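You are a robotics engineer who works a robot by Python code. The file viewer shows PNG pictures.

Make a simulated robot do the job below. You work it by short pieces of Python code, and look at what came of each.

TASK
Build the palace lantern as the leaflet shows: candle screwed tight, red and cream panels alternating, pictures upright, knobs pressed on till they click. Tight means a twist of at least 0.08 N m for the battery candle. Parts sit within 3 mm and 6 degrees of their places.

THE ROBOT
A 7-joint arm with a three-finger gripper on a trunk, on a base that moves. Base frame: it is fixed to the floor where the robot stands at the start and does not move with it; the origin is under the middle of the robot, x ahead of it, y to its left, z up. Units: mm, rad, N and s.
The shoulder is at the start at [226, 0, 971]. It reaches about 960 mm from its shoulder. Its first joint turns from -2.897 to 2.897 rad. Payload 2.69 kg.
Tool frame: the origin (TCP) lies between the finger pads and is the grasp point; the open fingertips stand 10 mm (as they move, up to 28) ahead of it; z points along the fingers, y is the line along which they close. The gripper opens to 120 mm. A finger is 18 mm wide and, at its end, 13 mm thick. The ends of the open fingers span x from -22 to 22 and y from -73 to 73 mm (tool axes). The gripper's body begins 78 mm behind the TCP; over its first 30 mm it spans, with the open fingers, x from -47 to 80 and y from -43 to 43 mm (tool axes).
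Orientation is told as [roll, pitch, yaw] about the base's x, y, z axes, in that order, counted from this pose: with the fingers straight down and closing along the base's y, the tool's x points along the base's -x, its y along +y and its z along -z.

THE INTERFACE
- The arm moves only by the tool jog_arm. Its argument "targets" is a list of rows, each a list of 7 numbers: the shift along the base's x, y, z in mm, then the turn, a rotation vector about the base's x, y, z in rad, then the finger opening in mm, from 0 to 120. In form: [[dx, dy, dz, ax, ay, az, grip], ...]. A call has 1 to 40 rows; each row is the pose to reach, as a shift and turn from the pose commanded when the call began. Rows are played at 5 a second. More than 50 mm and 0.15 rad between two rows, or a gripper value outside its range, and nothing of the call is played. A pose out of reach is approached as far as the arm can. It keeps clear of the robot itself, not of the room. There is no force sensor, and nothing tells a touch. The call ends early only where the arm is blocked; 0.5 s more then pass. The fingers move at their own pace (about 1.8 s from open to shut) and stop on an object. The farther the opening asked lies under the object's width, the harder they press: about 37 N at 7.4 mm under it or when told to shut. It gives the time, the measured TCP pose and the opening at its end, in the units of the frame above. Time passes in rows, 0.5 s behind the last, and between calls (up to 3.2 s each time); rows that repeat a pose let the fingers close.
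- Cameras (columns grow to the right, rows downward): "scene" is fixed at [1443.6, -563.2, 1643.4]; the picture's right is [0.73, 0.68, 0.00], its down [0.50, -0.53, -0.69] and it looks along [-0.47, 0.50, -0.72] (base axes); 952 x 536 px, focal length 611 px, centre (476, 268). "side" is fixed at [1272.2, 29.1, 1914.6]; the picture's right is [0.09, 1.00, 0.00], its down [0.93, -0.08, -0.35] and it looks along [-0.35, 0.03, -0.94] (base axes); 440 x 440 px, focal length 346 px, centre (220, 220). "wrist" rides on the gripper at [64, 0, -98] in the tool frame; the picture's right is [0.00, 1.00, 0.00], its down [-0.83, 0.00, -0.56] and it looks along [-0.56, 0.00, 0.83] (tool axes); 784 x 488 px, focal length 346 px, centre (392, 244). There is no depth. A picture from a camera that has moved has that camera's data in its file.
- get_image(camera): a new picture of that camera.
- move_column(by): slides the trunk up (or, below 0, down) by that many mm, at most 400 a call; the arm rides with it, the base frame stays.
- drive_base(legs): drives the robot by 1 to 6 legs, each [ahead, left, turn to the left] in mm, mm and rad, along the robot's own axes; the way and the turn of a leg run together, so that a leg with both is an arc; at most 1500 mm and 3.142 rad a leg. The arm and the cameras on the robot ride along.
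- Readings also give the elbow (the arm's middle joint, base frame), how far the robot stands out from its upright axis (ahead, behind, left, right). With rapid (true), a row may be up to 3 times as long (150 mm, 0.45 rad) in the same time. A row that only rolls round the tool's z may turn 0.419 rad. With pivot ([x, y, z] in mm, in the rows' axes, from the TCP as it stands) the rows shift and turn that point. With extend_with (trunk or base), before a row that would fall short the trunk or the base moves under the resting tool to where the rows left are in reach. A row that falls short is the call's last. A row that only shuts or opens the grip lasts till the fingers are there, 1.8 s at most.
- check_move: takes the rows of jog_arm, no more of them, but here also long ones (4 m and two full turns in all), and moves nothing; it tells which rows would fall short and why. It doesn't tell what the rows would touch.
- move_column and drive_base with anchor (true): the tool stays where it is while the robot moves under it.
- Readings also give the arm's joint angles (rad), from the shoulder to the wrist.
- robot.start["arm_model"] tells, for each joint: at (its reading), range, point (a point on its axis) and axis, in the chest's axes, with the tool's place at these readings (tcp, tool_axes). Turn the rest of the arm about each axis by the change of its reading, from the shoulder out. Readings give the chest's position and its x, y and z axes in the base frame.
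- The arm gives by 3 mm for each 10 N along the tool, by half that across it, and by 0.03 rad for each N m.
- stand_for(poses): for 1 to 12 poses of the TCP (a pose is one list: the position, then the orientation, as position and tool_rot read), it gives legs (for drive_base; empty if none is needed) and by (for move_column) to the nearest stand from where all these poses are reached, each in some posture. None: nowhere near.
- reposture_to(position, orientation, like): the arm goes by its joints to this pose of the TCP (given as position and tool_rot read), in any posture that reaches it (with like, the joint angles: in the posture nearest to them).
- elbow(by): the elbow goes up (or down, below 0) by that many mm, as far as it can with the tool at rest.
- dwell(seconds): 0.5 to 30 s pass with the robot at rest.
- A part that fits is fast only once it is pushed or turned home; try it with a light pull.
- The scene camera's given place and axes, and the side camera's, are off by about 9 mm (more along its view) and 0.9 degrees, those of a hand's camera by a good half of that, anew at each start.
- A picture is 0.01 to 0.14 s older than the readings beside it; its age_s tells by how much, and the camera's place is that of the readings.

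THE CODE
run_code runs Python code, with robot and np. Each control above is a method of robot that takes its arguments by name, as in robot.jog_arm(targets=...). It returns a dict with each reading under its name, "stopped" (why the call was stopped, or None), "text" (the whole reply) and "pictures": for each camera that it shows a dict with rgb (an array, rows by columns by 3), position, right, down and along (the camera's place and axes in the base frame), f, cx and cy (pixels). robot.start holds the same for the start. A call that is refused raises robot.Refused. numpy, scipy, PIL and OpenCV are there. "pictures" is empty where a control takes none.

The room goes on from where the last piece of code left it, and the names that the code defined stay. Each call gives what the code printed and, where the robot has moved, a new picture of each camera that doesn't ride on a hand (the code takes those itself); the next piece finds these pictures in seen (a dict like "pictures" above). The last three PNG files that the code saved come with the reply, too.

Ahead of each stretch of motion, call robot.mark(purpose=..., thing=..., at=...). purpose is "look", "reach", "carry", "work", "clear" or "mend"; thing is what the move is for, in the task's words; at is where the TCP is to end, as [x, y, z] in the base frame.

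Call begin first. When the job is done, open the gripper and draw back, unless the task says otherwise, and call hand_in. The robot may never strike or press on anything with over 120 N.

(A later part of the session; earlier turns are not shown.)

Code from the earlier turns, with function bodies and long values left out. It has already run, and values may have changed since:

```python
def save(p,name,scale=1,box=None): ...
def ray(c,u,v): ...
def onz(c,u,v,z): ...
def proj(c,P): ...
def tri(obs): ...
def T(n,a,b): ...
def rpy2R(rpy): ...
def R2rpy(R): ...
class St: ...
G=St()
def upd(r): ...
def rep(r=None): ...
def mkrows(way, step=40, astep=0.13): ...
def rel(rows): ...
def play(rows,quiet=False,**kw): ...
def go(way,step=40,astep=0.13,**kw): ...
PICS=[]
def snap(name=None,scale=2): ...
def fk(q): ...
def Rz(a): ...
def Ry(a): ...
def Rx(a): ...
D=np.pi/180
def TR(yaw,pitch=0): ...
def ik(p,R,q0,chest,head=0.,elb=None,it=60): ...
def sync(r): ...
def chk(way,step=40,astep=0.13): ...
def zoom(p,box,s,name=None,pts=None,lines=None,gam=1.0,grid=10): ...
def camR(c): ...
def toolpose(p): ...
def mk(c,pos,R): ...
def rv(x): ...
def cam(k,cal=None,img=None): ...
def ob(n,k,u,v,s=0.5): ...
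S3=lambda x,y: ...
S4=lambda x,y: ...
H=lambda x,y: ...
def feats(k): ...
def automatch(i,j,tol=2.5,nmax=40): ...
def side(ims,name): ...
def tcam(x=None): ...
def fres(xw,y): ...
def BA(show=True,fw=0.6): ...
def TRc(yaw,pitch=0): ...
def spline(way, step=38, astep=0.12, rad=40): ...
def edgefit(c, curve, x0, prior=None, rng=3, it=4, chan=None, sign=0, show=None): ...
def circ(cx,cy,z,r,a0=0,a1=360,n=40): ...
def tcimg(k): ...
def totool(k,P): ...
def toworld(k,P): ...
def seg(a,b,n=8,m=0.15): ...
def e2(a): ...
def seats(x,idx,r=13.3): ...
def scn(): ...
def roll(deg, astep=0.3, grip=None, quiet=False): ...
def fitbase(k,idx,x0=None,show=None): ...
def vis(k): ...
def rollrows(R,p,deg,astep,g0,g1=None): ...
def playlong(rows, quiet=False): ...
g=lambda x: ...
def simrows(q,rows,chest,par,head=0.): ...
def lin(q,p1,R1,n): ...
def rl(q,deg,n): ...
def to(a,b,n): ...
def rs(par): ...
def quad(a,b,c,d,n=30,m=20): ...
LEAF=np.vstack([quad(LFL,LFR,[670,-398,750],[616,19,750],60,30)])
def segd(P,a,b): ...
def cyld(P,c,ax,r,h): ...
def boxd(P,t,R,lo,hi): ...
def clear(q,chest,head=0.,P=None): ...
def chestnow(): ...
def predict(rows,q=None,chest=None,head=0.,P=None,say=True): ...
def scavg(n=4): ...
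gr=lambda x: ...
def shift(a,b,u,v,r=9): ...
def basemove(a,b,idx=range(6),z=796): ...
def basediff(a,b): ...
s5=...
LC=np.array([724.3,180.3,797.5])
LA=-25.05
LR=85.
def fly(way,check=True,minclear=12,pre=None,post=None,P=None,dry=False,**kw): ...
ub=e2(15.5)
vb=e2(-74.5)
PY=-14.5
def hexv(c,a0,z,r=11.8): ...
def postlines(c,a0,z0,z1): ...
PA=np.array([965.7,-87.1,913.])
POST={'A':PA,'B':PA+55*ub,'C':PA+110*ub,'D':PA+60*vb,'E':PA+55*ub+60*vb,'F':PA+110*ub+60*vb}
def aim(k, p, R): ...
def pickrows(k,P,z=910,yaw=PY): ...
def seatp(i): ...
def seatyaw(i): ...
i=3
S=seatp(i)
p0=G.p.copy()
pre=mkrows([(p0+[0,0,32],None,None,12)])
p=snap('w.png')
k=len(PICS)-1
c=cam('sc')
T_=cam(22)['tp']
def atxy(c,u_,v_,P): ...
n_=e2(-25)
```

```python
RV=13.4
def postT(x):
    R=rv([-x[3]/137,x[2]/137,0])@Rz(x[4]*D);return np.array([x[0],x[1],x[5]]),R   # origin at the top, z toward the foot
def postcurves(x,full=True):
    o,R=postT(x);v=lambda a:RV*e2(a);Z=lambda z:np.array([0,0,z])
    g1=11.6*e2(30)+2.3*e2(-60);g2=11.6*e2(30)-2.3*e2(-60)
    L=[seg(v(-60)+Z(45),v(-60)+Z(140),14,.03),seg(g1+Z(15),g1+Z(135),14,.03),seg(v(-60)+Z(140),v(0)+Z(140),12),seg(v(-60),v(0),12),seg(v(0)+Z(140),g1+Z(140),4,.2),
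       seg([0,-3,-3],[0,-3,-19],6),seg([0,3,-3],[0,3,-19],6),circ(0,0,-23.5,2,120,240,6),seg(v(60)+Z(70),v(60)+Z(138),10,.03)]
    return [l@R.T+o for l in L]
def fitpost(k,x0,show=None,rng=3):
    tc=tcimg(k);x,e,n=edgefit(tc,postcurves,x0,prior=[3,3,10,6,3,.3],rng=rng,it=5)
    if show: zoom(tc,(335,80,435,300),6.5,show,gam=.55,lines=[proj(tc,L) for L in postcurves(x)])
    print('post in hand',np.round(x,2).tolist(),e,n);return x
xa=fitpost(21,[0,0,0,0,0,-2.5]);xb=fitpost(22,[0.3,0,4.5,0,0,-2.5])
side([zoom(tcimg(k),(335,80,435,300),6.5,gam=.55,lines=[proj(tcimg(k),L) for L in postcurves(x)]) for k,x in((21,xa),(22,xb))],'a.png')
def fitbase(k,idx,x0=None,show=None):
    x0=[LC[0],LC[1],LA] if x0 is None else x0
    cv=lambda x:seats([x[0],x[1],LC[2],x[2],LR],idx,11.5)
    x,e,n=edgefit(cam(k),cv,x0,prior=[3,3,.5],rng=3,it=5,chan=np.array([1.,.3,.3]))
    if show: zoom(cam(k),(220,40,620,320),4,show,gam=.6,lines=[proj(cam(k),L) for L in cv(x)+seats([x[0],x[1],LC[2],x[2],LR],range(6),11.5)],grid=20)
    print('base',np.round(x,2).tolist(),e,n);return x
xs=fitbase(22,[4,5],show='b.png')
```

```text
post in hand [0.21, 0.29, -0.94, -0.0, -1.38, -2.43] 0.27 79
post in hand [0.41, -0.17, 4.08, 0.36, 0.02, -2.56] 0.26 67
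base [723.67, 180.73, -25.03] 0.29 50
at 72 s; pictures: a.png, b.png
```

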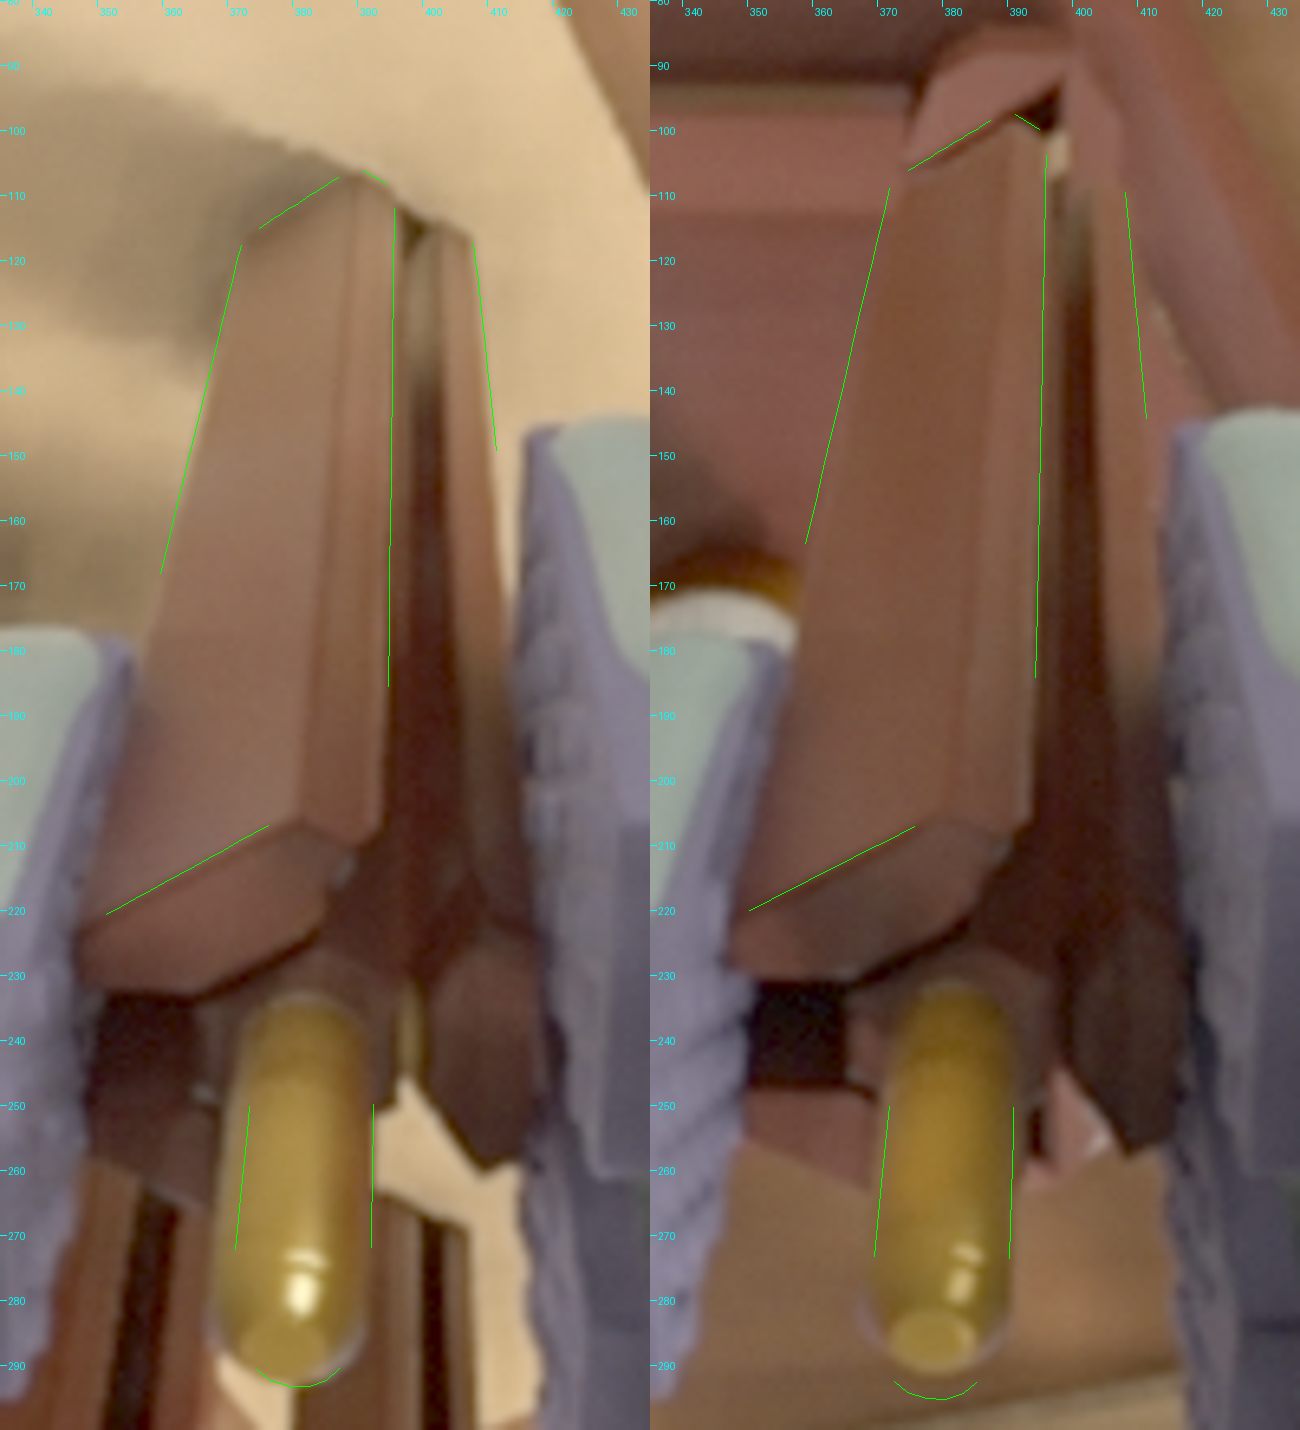

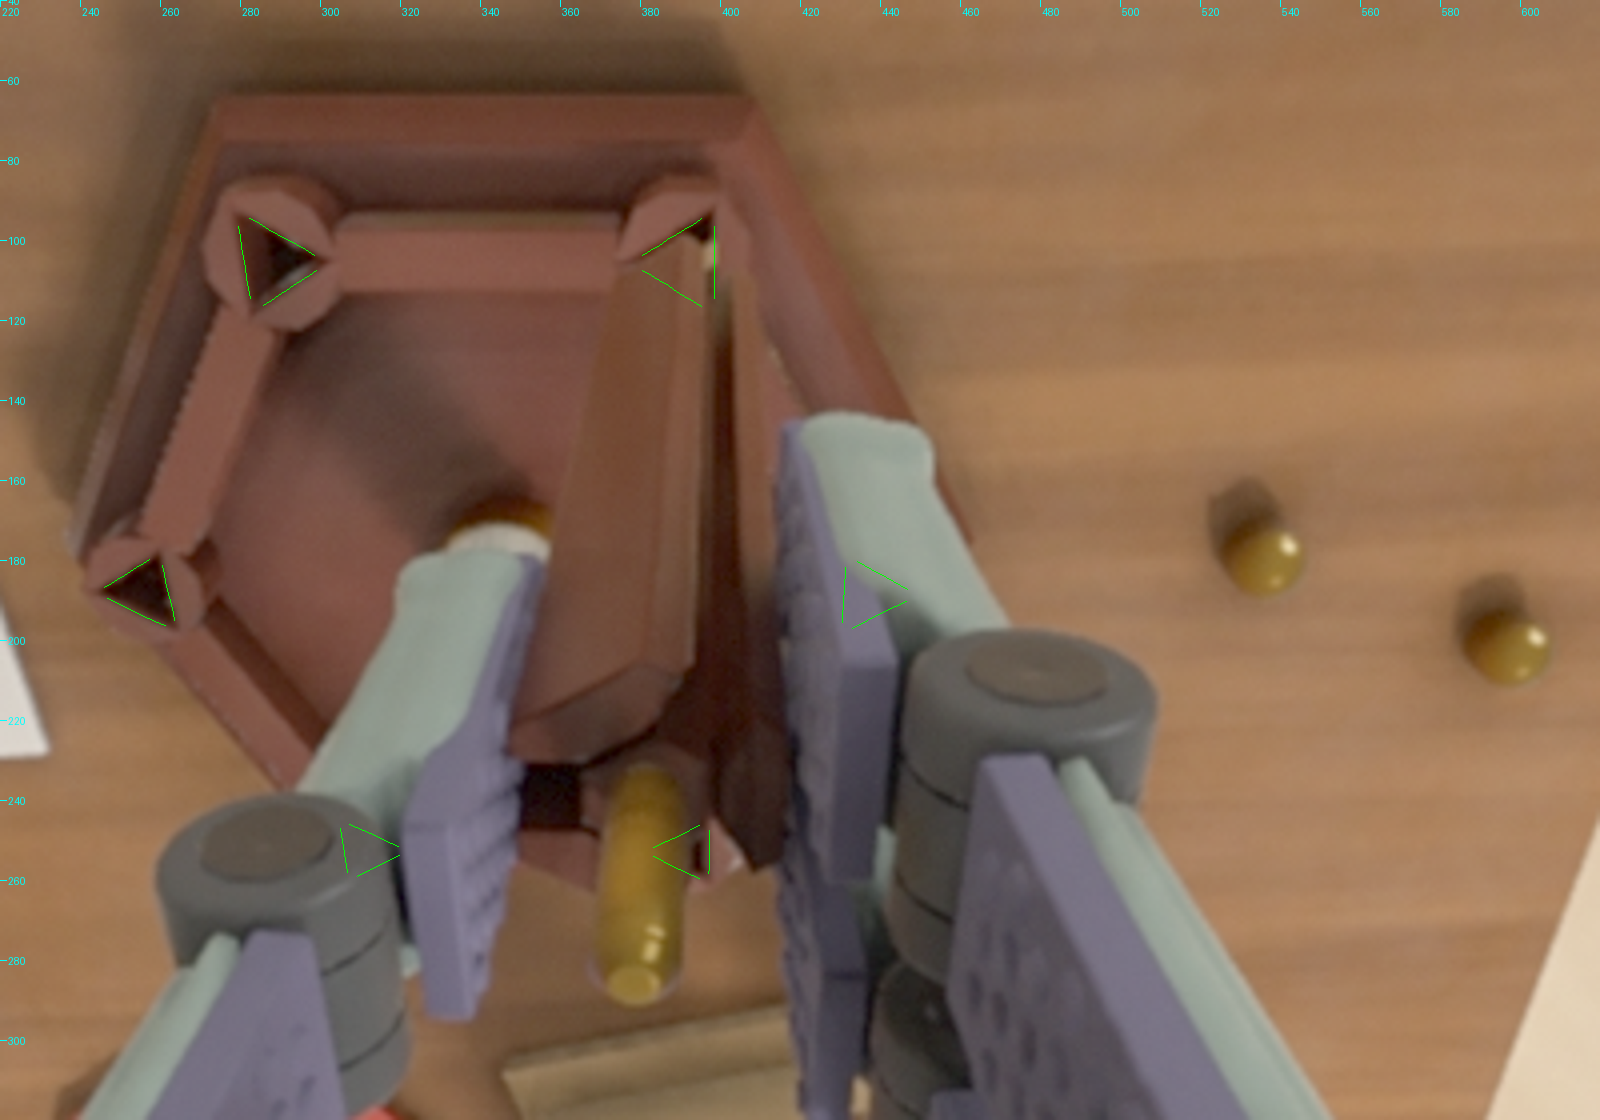

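```python
def postpose(xp,xs,i,h,yaw=None):
    o,Rp=postT(xp);foot=o+Rp@[0,0,140]
    yaw=(seatyaw(i) if yaw is None else yaw)+(xs[2]-LA)
    R=TR(yaw)@Rp.T;S=np.array([xs[0],xs[1],LC[2]+h])+LR*e2(xs[2]+60*i)
    return S-R@foot,R
def posterr(k,xp,xs,i):
    o,Rp=postT(xp);c=cam(k);S=np.array([xs[0],xs[1],LC[2]])+LR*e2(xs[2]+60*i)
    tip=toworld(k,o+Rp@[0,0,158])-S;ft=toworld(k,o+Rp@[0,0,140])-S;top=toworld(k,o)-S
    print('tenon tip',tip,'foot',ft,'top',top,'yaw err %.1f'%((R2rpy(c['tR']@Rp)[2]/D-seatyaw(i)-(xs[2]-LA)+180)%360-180));return tip,ft,top
p1,R1=aim(22,*postpose(xb,xs,3,25))
r=fly([(p1,R1,None)],step=20)
p=snap();k=len(PICS)-1
xb2=fitpost(k,xb,'a.png');xs2=fitbase(k,[4,5],xs,show='b.png');posterr(k,xb2,xs2,3)
zoom(scavg(),(430,120,490,185),12,'c.png',gam=.7)
```

```text
clear {'upper': 94, 'elbow': 73, 'fore': 96, 'wrist': 180, 'hand': 149} limit margins [2.34, 0.25, 1.44, 0.2, 1.78, 0.32, 1.67] end q [0.5, 1.87, -1.13, 2.36, -1.08, 1.67, -1.28] elbow [ 743. -126. 1150.]
t 72.9 pos [647.6, 216.5, 962.2] rot [-0.009, -0.03, 0.093] w 23.2 meas-cmd [-0.1 -0.8  1. ] [-0.004 0.004 0.005] q [0.525, 1.915, -1.141, 2.361, -1.056, 1.623, -1.312] elb [732.1, -130.2, 1164.6] stop None
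pic 23
post in hand [0.24, -0.46, 3.42, 1.39, -0.11, -2.56] 0.22 70
base [724.31, 179.61, -25.07] 0.25 50
tenon tip [0.2 0.8 8.9] foot [ 0.1  0.8 26.9] top [ -0.7   0.6 166.9] yaw err 0.6
at 73 s; pictures: scene, side, a.png, b.png, c.png
```

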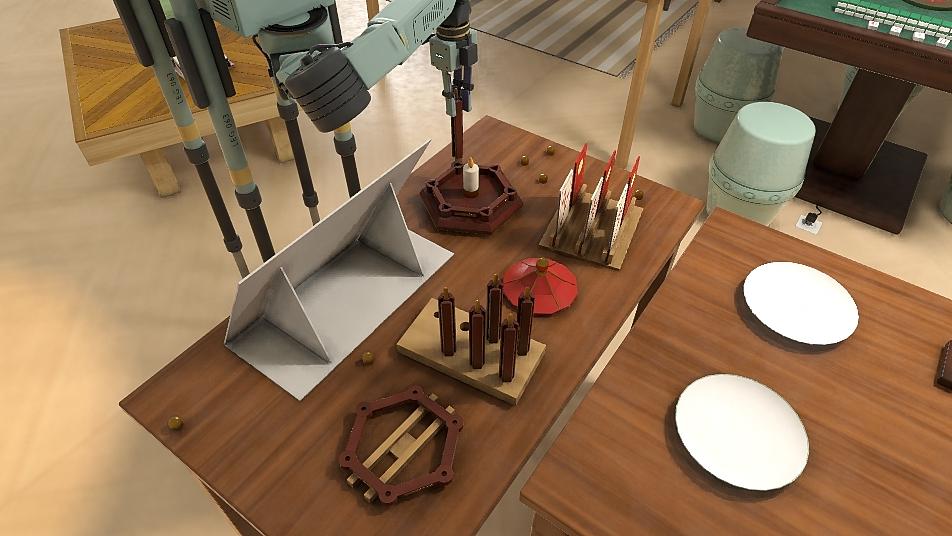

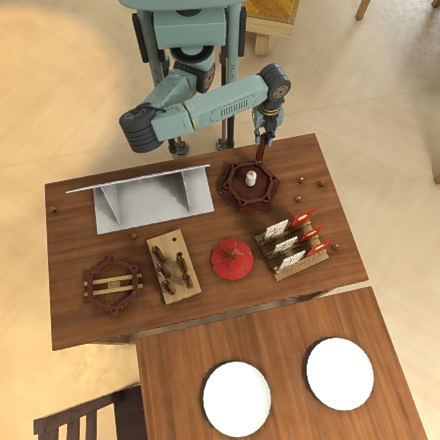

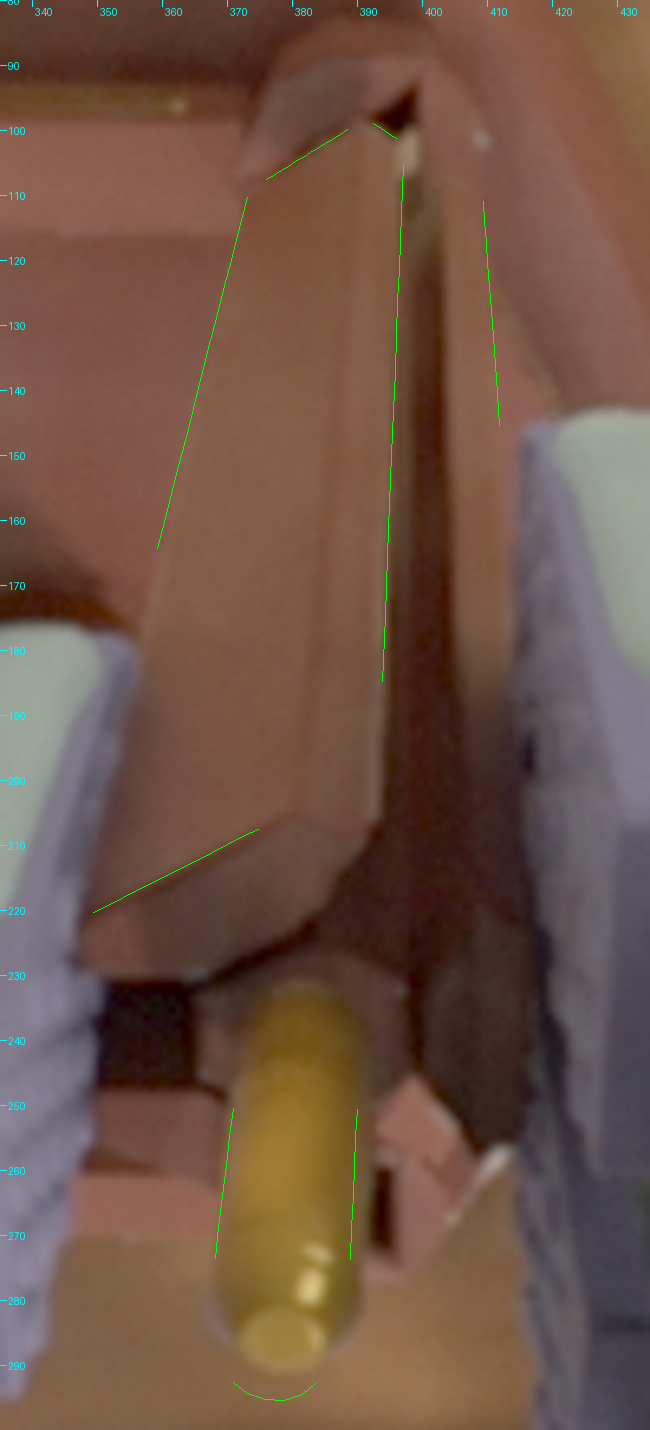

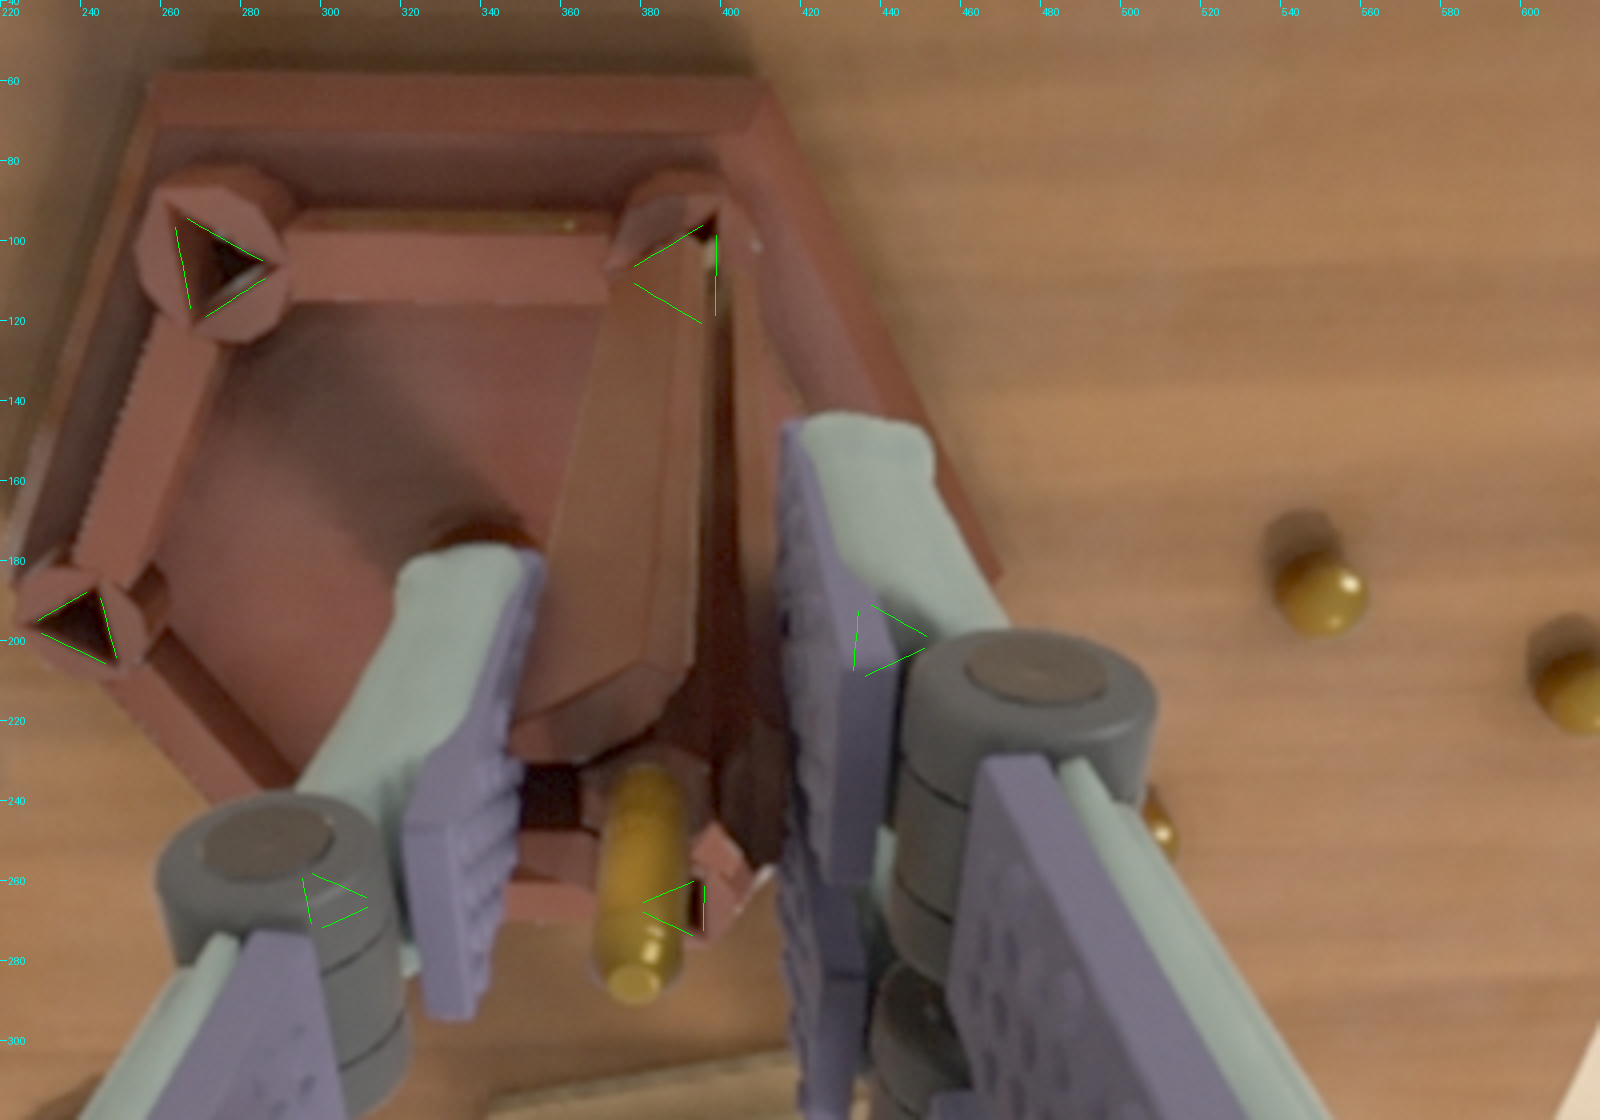

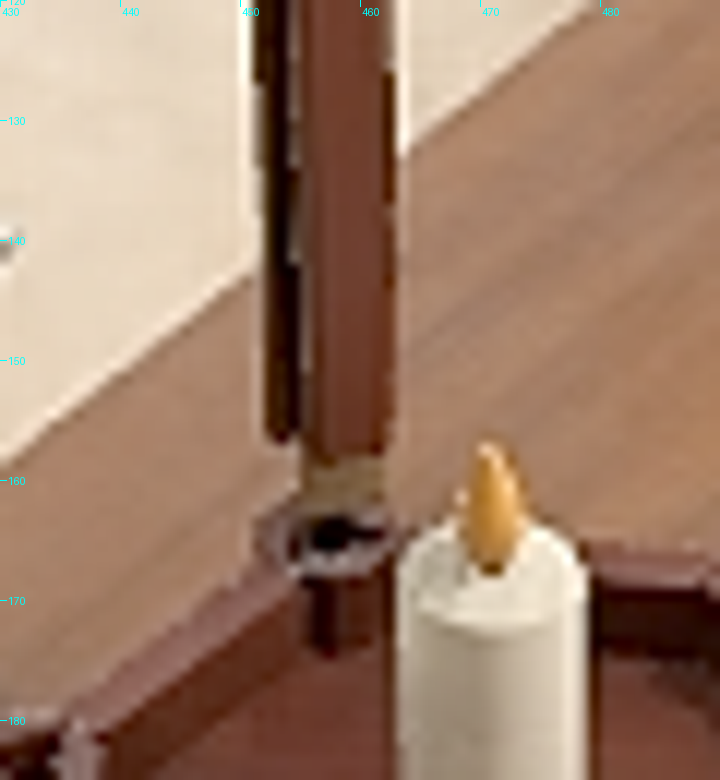

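```python
def insertpost(k,xp,xs,i,push=5):
    p1,R1=aim(k,*postpose(xp,xs,i,11));e0=cam(k)['tp'][2]-PICS[k]['cp'][2]
    go([(p1,R1,None,5)]);d=G.mp[2]-G.p[2]-e0;print('give %.1f'%d)
    if d>2.2: return False
    robot.mark(purpose='work',thing='post',at=list(map(float,p1-[0,0,11])))
    go([(p1-[0,0,11+push],R1,None,4)]);d=G.mp[2]-G.p[2]-e0;print('give %.1f'%d)
    return True
xm=(xb+xb2)/2
ok=insertpost(23,xm,xs2,3)
p=snap();k=len(PICS)-1
xb3=fitpost(k,xm,'a.png');xs3=fitbase(k,[4,5],xs2,show='b.png');posterr(k,xb3,xs3,3)
zoom(scavg(),(430,120,490,185),12,'c.png',gam=.7)
```

```text
t 74.2 pos [648.2, 215.5, 945.8] rot [-0.001, -0.027, 0.075] w 23.2 meas-cmd [-0.3 -1.   0.5] [0.001 0.004 -0.004] q [0.532, 1.897, -1.18, 2.388, -1.094, 1.593, -1.293] elb [737.7, -132.0, 1158.0] stop None
give -0.1
t 75.2 pos [648.6, 216.9, 935.9] rot [-0.003, -0.033, 0.075] w 23.2 meas-cmd [0.1 0.4 6.6] [-0.001 -0.002 -0.004] q [0.525, 1.89, -1.206, 2.4, -1.121, 1.58, -1.285] elb [737.1, -132.0, 1158.7] stop None
give 6.0
pic 24
post in hand [-0.0, 0.41, 5.34, -0.31, -1.99, -2.27] 0.25 65
base [722.33, 180.69, -24.05] 0.49 51
tenon tip [  2.5   0.9 -17.5] foot [2.6 1.  0.5] top [  3.3   1.8 140.5] yaw err 0.5
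at 75 s; pictures: scene, side, a.png, b.png, c.png
```

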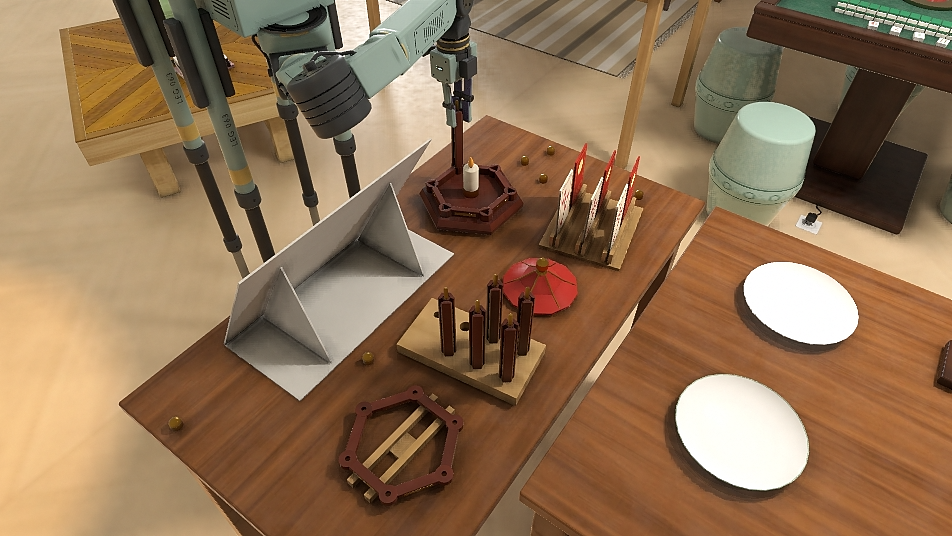

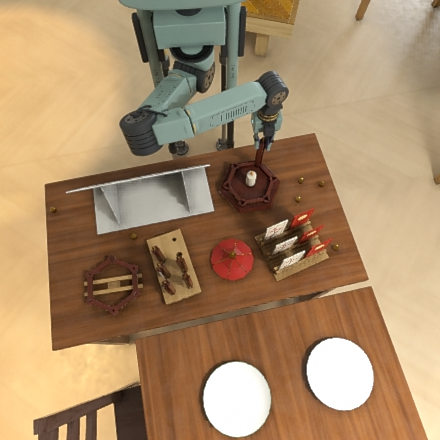

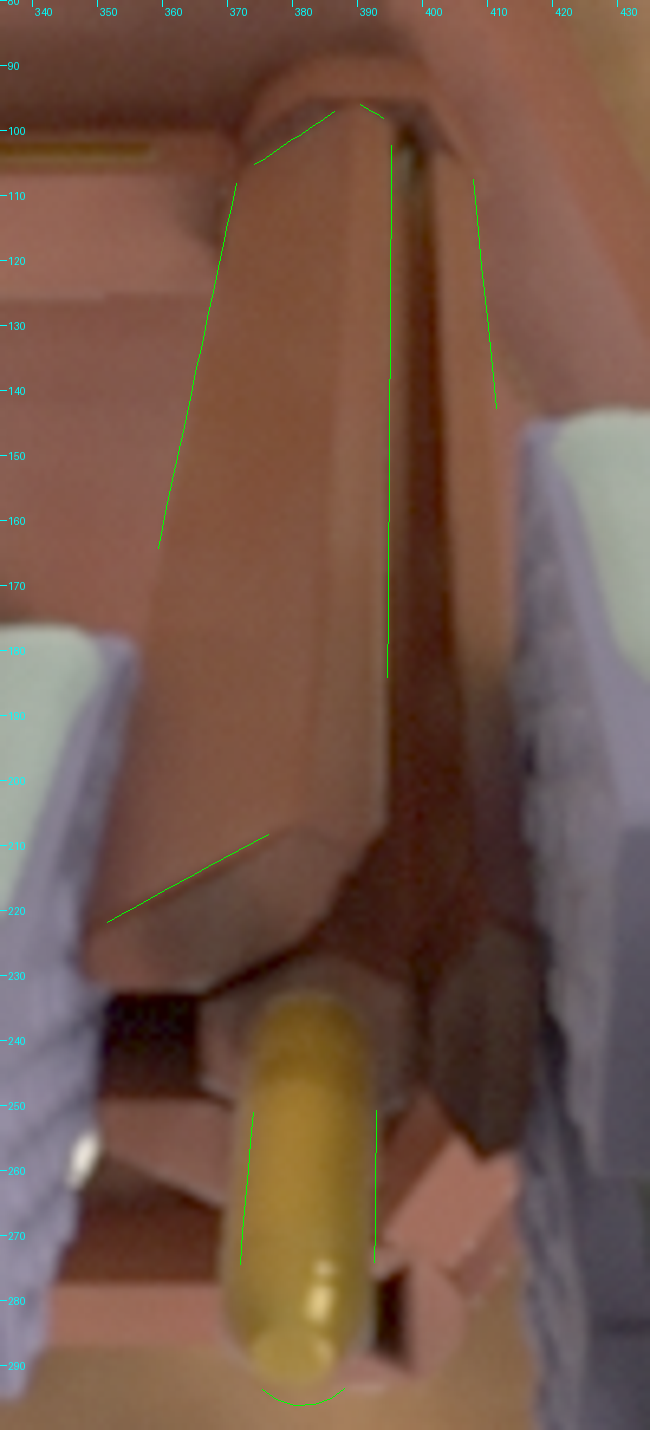

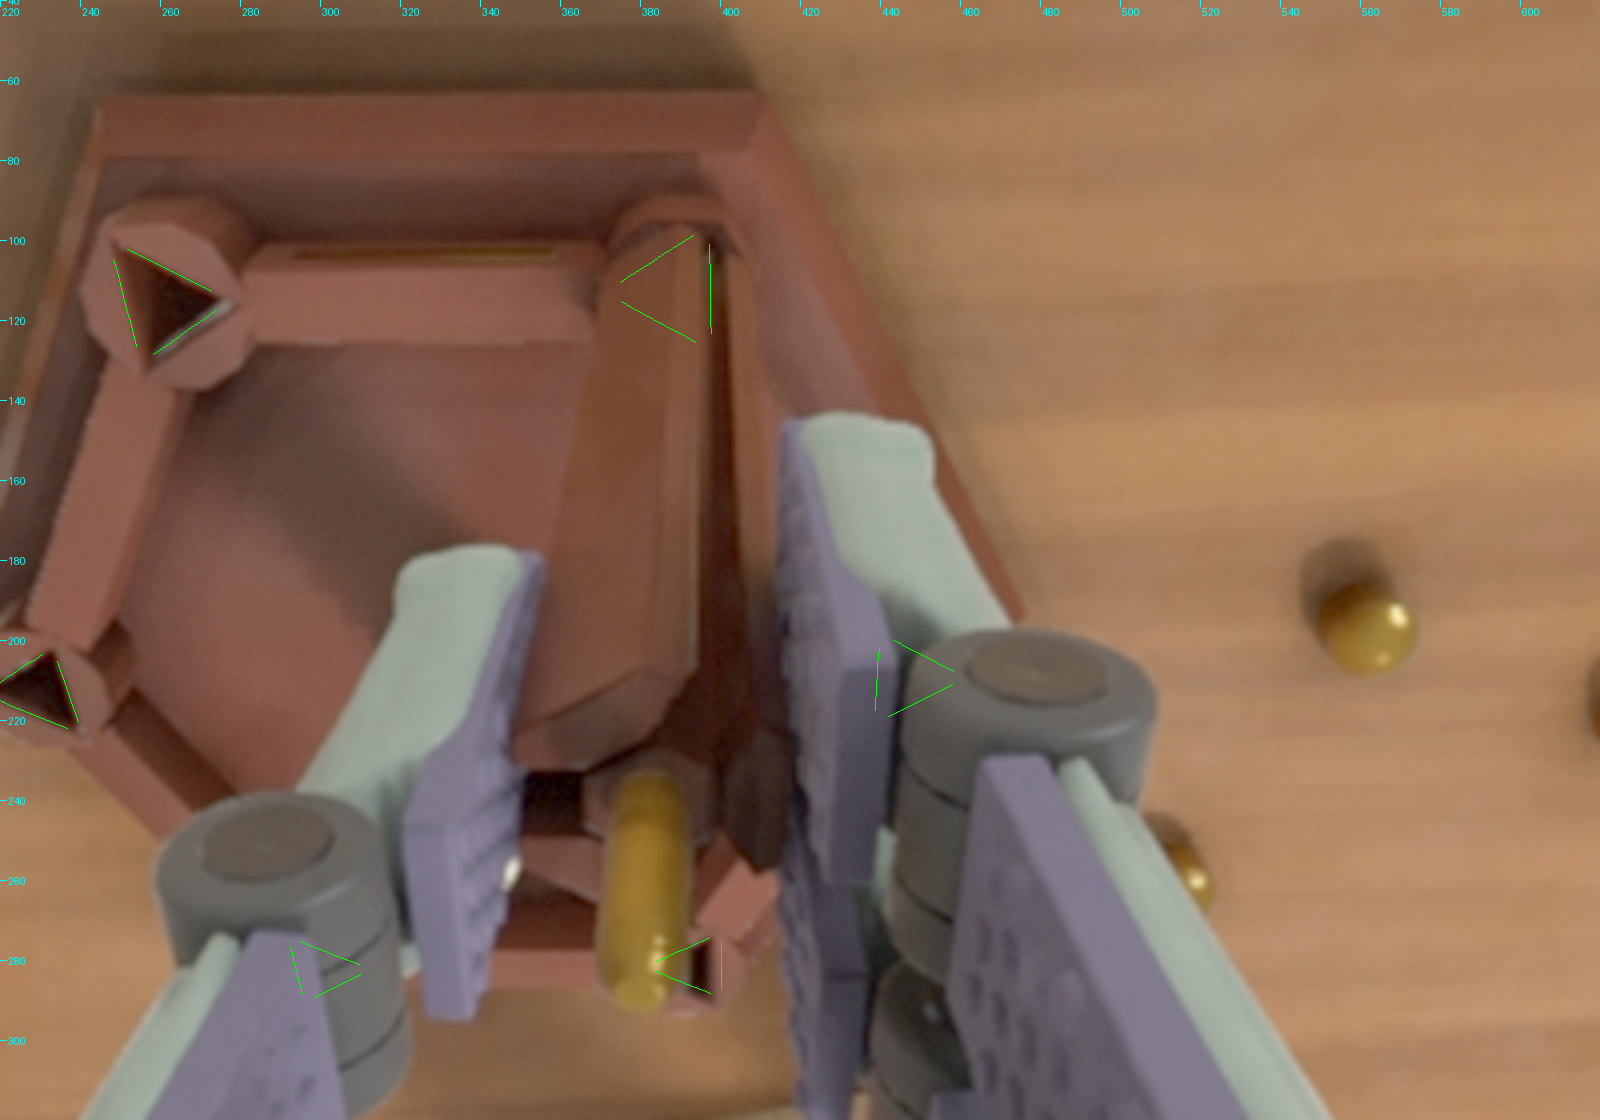

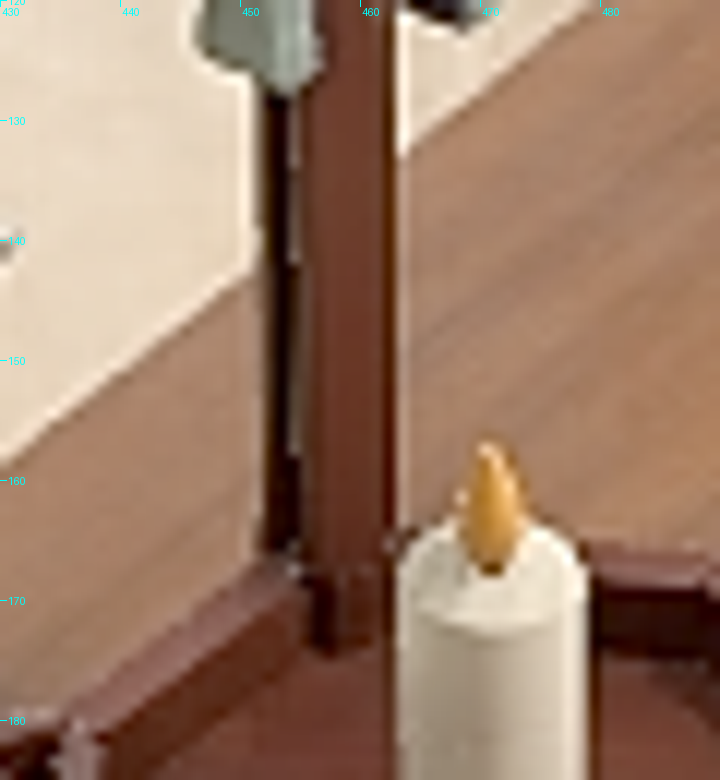

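```python
zc=G.p[2]
go([(G.p+[0,0,9],None,None,5)])
p=snap();k=len(PICS)-1;print(cam(k)['tp'])
s6=scavg();basemove(s5,s6,[0,1,2,4,5])
zoom(s6,(430,120,490,185),12,'c.png',gam=.7)
```

```text
t 76.0 pos [647.7, 214.2, 938.4] rot [-0.001, -0.033, 0.076] w 23.2 meas-cmd [-0.8 -2.3  0.1] [0.001 -0.002 -0.003] q [0.531, 1.892, -1.194, 2.398, -1.112, 1.583, -1.286] elb [736.0, -132.7, 1154.4] stop None
pic 25
[647.8 215.3 939. ]
base moved dx,dy,deg [0.05, 0.08, 0.03] 5
at 76 s; pictures: scene, side, c.png
```

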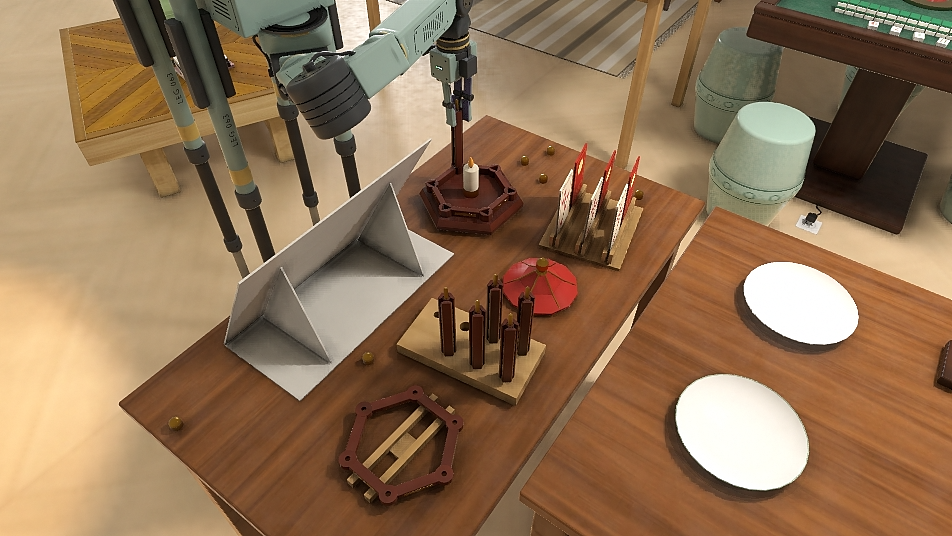

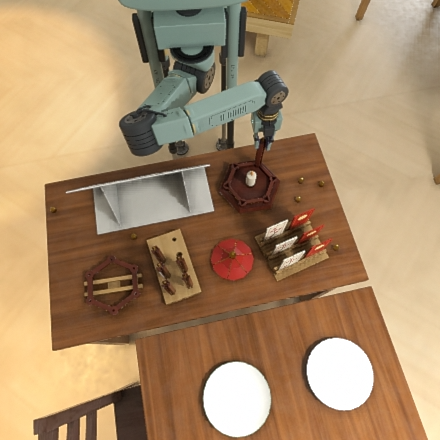

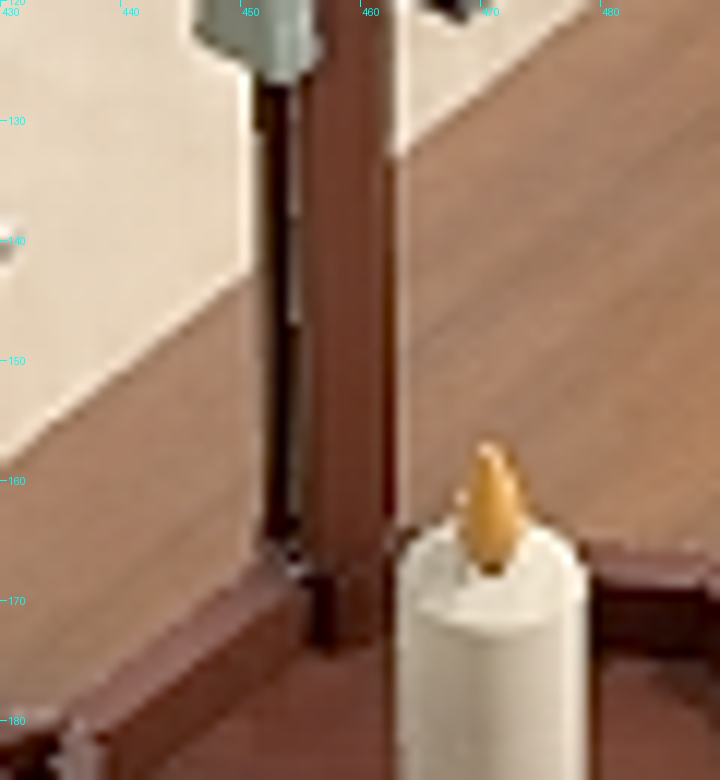

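```python
go([(np.r_[G.p[:2],zc-3.5],None,None,4)])
p=snap();k=len(PICS)-1;print(cam(k)['tp'])
xb4=fitpost(k,xb3)
side([zoom(PICS[24],(335,80,435,300),5,gam=.55),zoom(PICS[25],(335,80,435,300),5,gam=.55),zoom(PICS[k],(335,80,435,300),5,gam=.55)],'a.png')
# more edges of the base, for a steadier fit
def hexedges(x,ap,z,idx,half):
    L=[]
    for i in idx:
        a=x[2]+60*i+30;c=np.array([x[0],x[1],z])+ap*e2(a);L.append(seg(c-half*e2(a+90),c+half*e2(a+90),10,0))
    return L
c=cam(23)
for q in [(330,98.5),(330,115.5),(330,58),(330,73)]:
    for z in (797.5,778,749): P=onz(c,*q,z);print(q,z,round((P-LC)@e2(LA+210),1),end=' | ')
    print()
for k_,q in [(22,(330,97.3)),(22,(330,112.6)),(22,(330,63.7)),(22,(330,75.5))]:
    for z in (797.5,778,749): P=onz(cam(k_),*q,z);print(q,z,round((P-LC)@e2(LA+210),1),end=' | ')
    print()
```

```text
t 77.0 pos [647.5, 216.9, 936.1] rot [0.001, -0.038, 0.075] w 23.2 meas-cmd [-1.   0.4 10.3] [0.004 -0.007 -0.004] q [0.529, 1.888, -1.204, 2.403, -1.124, 1.578, -1.283] elb [740.3, -132.3, 1154.3] stop None
pic 26
[647.6 216.7 936.1]
post in hand [-1.05, 0.52, 6.42, -1.11, -2.37, -0.38] 0.29 70
(330, 98.5) 797.5 80.2 | (330, 98.5) 778 75.7 | (330, 98.5) 749 69.1 | 
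(330, 115.5) 797.5 68.4 | (330, 115.5) 778 63.1 | (330, 115.5) 749 55.2 | 
(330, 58) 797.5 105.8 | (330, 58) 778 103.3 | (330, 58) 749 99.5 | 
(330, 73) 797.5 96.7 | (330, 73) 778 93.5 | (330, 73) 749 88.7 | 
(330, 97.3) 797.5 80.7 | (330, 97.3) 778 77.1 | (330, 97.3) 749 71.7 | 
(330, 112.6) 797.5 68.8 | (330, 112.6) 778 64.4 | (330, 112.6) 749 57.9 | 
(330, 63.7) 797.5 104.9 | (330, 63.7) 778 102.9 | (330, 63.7) 749 99.9 | 
(330, 75.5) 797.5 96.7 | (330, 75.5) 778 94.1 | (330, 75.5) 749 90.3 |
at 77 s; pictures: scene, side, a.png
```

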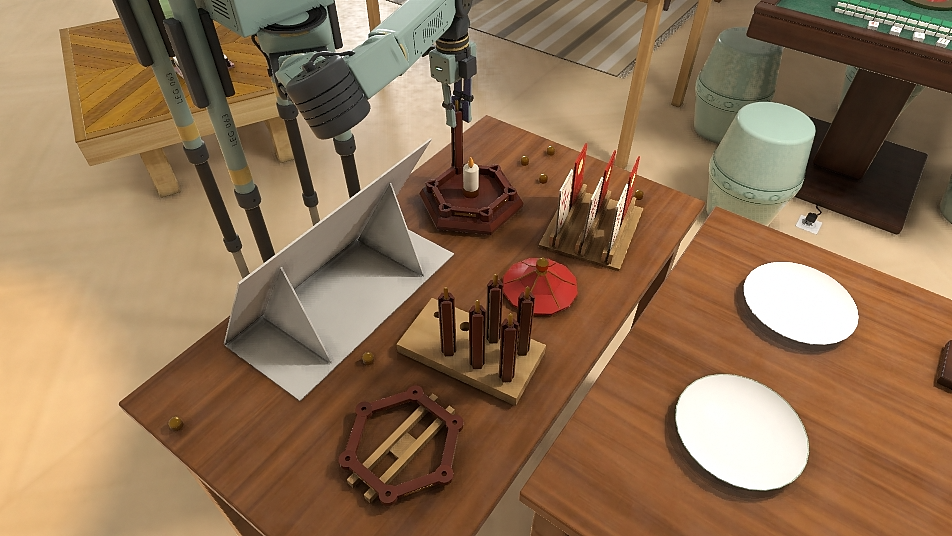

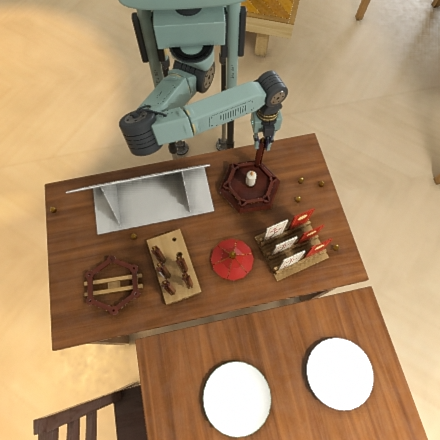

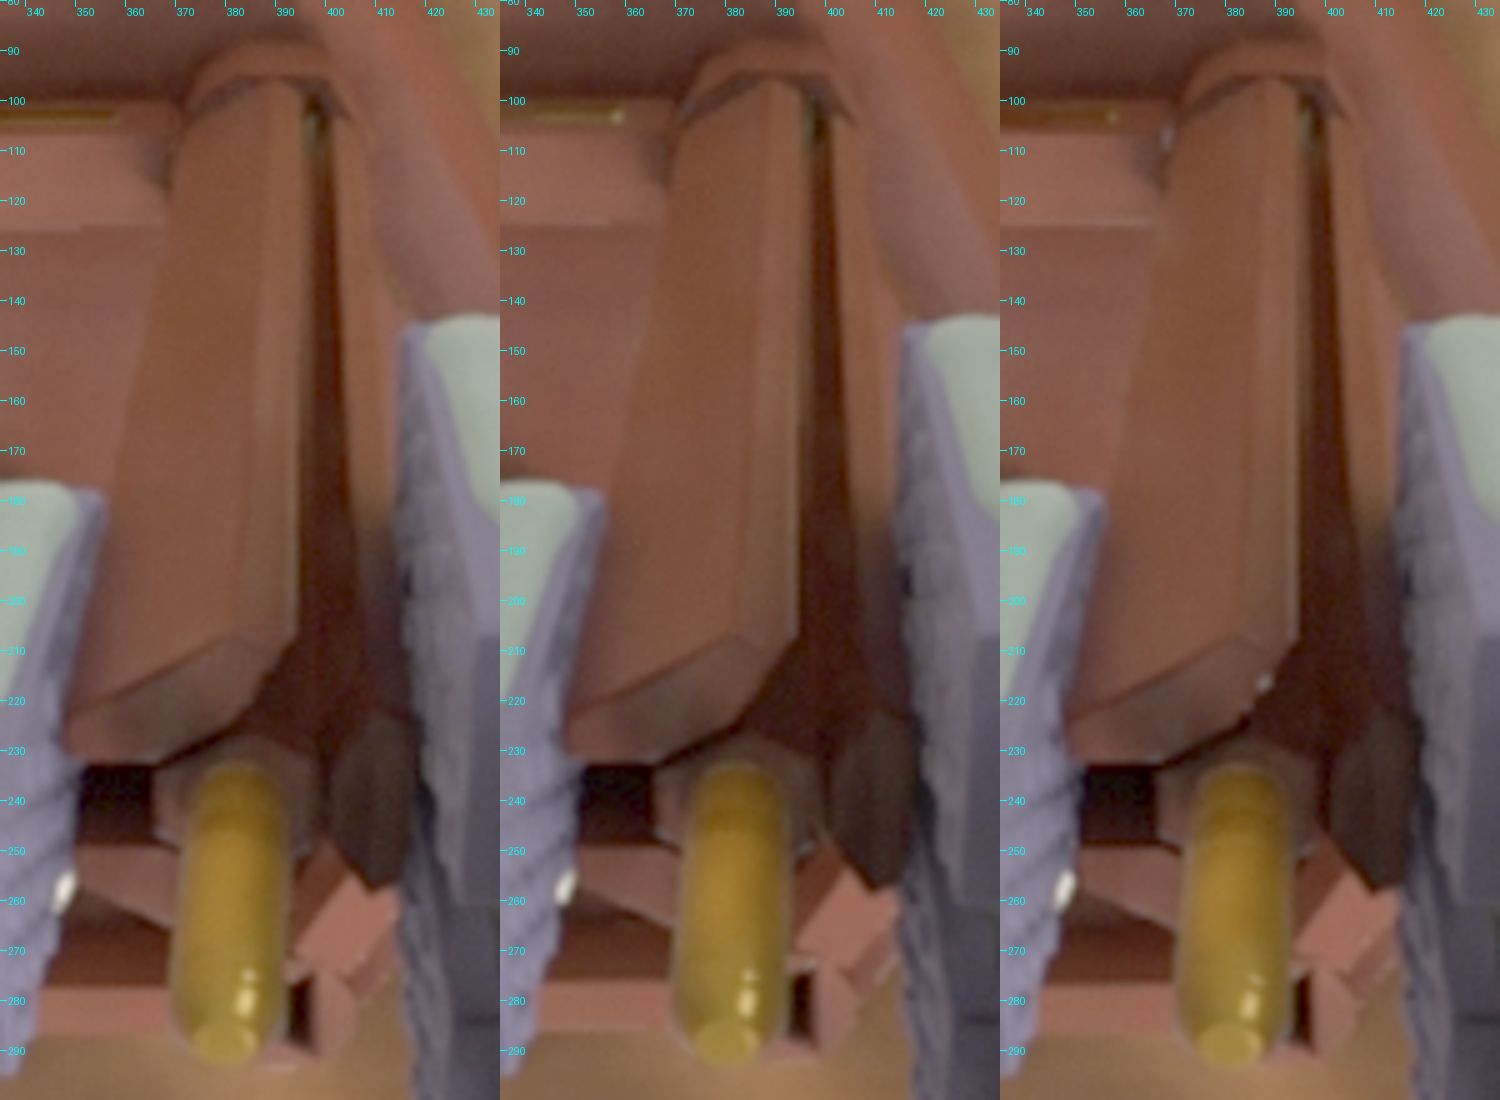

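```python
BIAS=[np.array([-0.5,-0.5,0.2]),np.eye(3)]
def placedP(): 
    return np.vstack([LEAF]+[np.array([np.r_[seatp(i)[:2],z]+12*e2(a) for z in np.arange(800,940,15) for a in range(0,360,60)]+[np.r_[seatp(i)[:2],961]]) for i in PLACED])
PLACED=[3]
def release(lift=1005,w=40,relax=None):
    p0=G.p.copy();p1=np.r_[p0[:2],G.mp[2]-1.0]
    return [(p1,G.R,G.grip),(p1,G.R,float(w))],p1
def fetchpost(name,via):
    pre,p1=release();P=POST[name]
    robot.mark(purpose='clear',thing='post',at=[p1[0],p1[1],1010])
    r=fly([(np.r_[p1[:2],1002],None,None)],pre=pre,step=30)
    if r is None: return None
    robot.mark(purpose='reach',thing='post',at=[P[0],P[1],910])
    r=fly(via+[([P[0]-4,P[1]+8,1005],TR(PY),40,45),([P[0],P[1],962],TR(PY),39)])
    if r is None: return None
    snap();return len(PICS)-1
k=fetchpost('B',[([720,200,1020],TR(0),40,40),([880,80,1020],TR(-8),40,60)])
c=cam(k);zoom(c,(280,80,500,320),5,'a.png',gam=.6,lines=[proj(c,L) for n in 'B' for L in postlines(POST[n],195.5,773,913,)])
zoom(scavg(),(410,80,540,250),6,'c.png',gam=.7)
```

```text
clear {'upper': 95, 'elbow': 78, 'fore': 97, 'wrist': 171, 'hand': 146} limit margins [2.34, 0.26, 1.36, 0.16, 1.73, 0.28, 1.7] end q [0.5, 1.9, -1.04, 2.29, -1.0, 1.73, -1.3] elbow [ 738. -124. 1164.]
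t 79.0 pos [648.0, 216.2, 1002.2] rot [-0.002, -0.031, 0.073] w 40.2 meas-cmd [-0.5 -0.3  0.2] [0.000 0.000 -0.006] q [0.531, 1.948, -1.044, 2.297, -0.97, 1.686, -1.316] elb [728.9, -130.4, 1176.4] stop None
clear {'upper': 108, 'elbow': 83, 'fore': 95, 'wrist': 115, 'hand': 52} limit margins [2.02, 0.24, 1.07, 0.29, 1.56, 0.22, 0.63] end q [0.81, 1.86, -1.5, 1.3, -1.31, 1.72, -2.38] elbow [ 693. -217. 1136.]
t 82.5 pos [1019.0, -72.4, 962.0] rot [0.002, 0.0, -0.251] w 40.2 meas-cmd [0.3 0.  0. ] [0.002 -0.000 0.002] q [0.806, 1.801, -1.419, 1.29, -1.388, 1.777, -2.368] elb [696.6, -218.1, 1115.8] stop None
pic 27
at 83 s; pictures: scene, side, a.png, c.png
```

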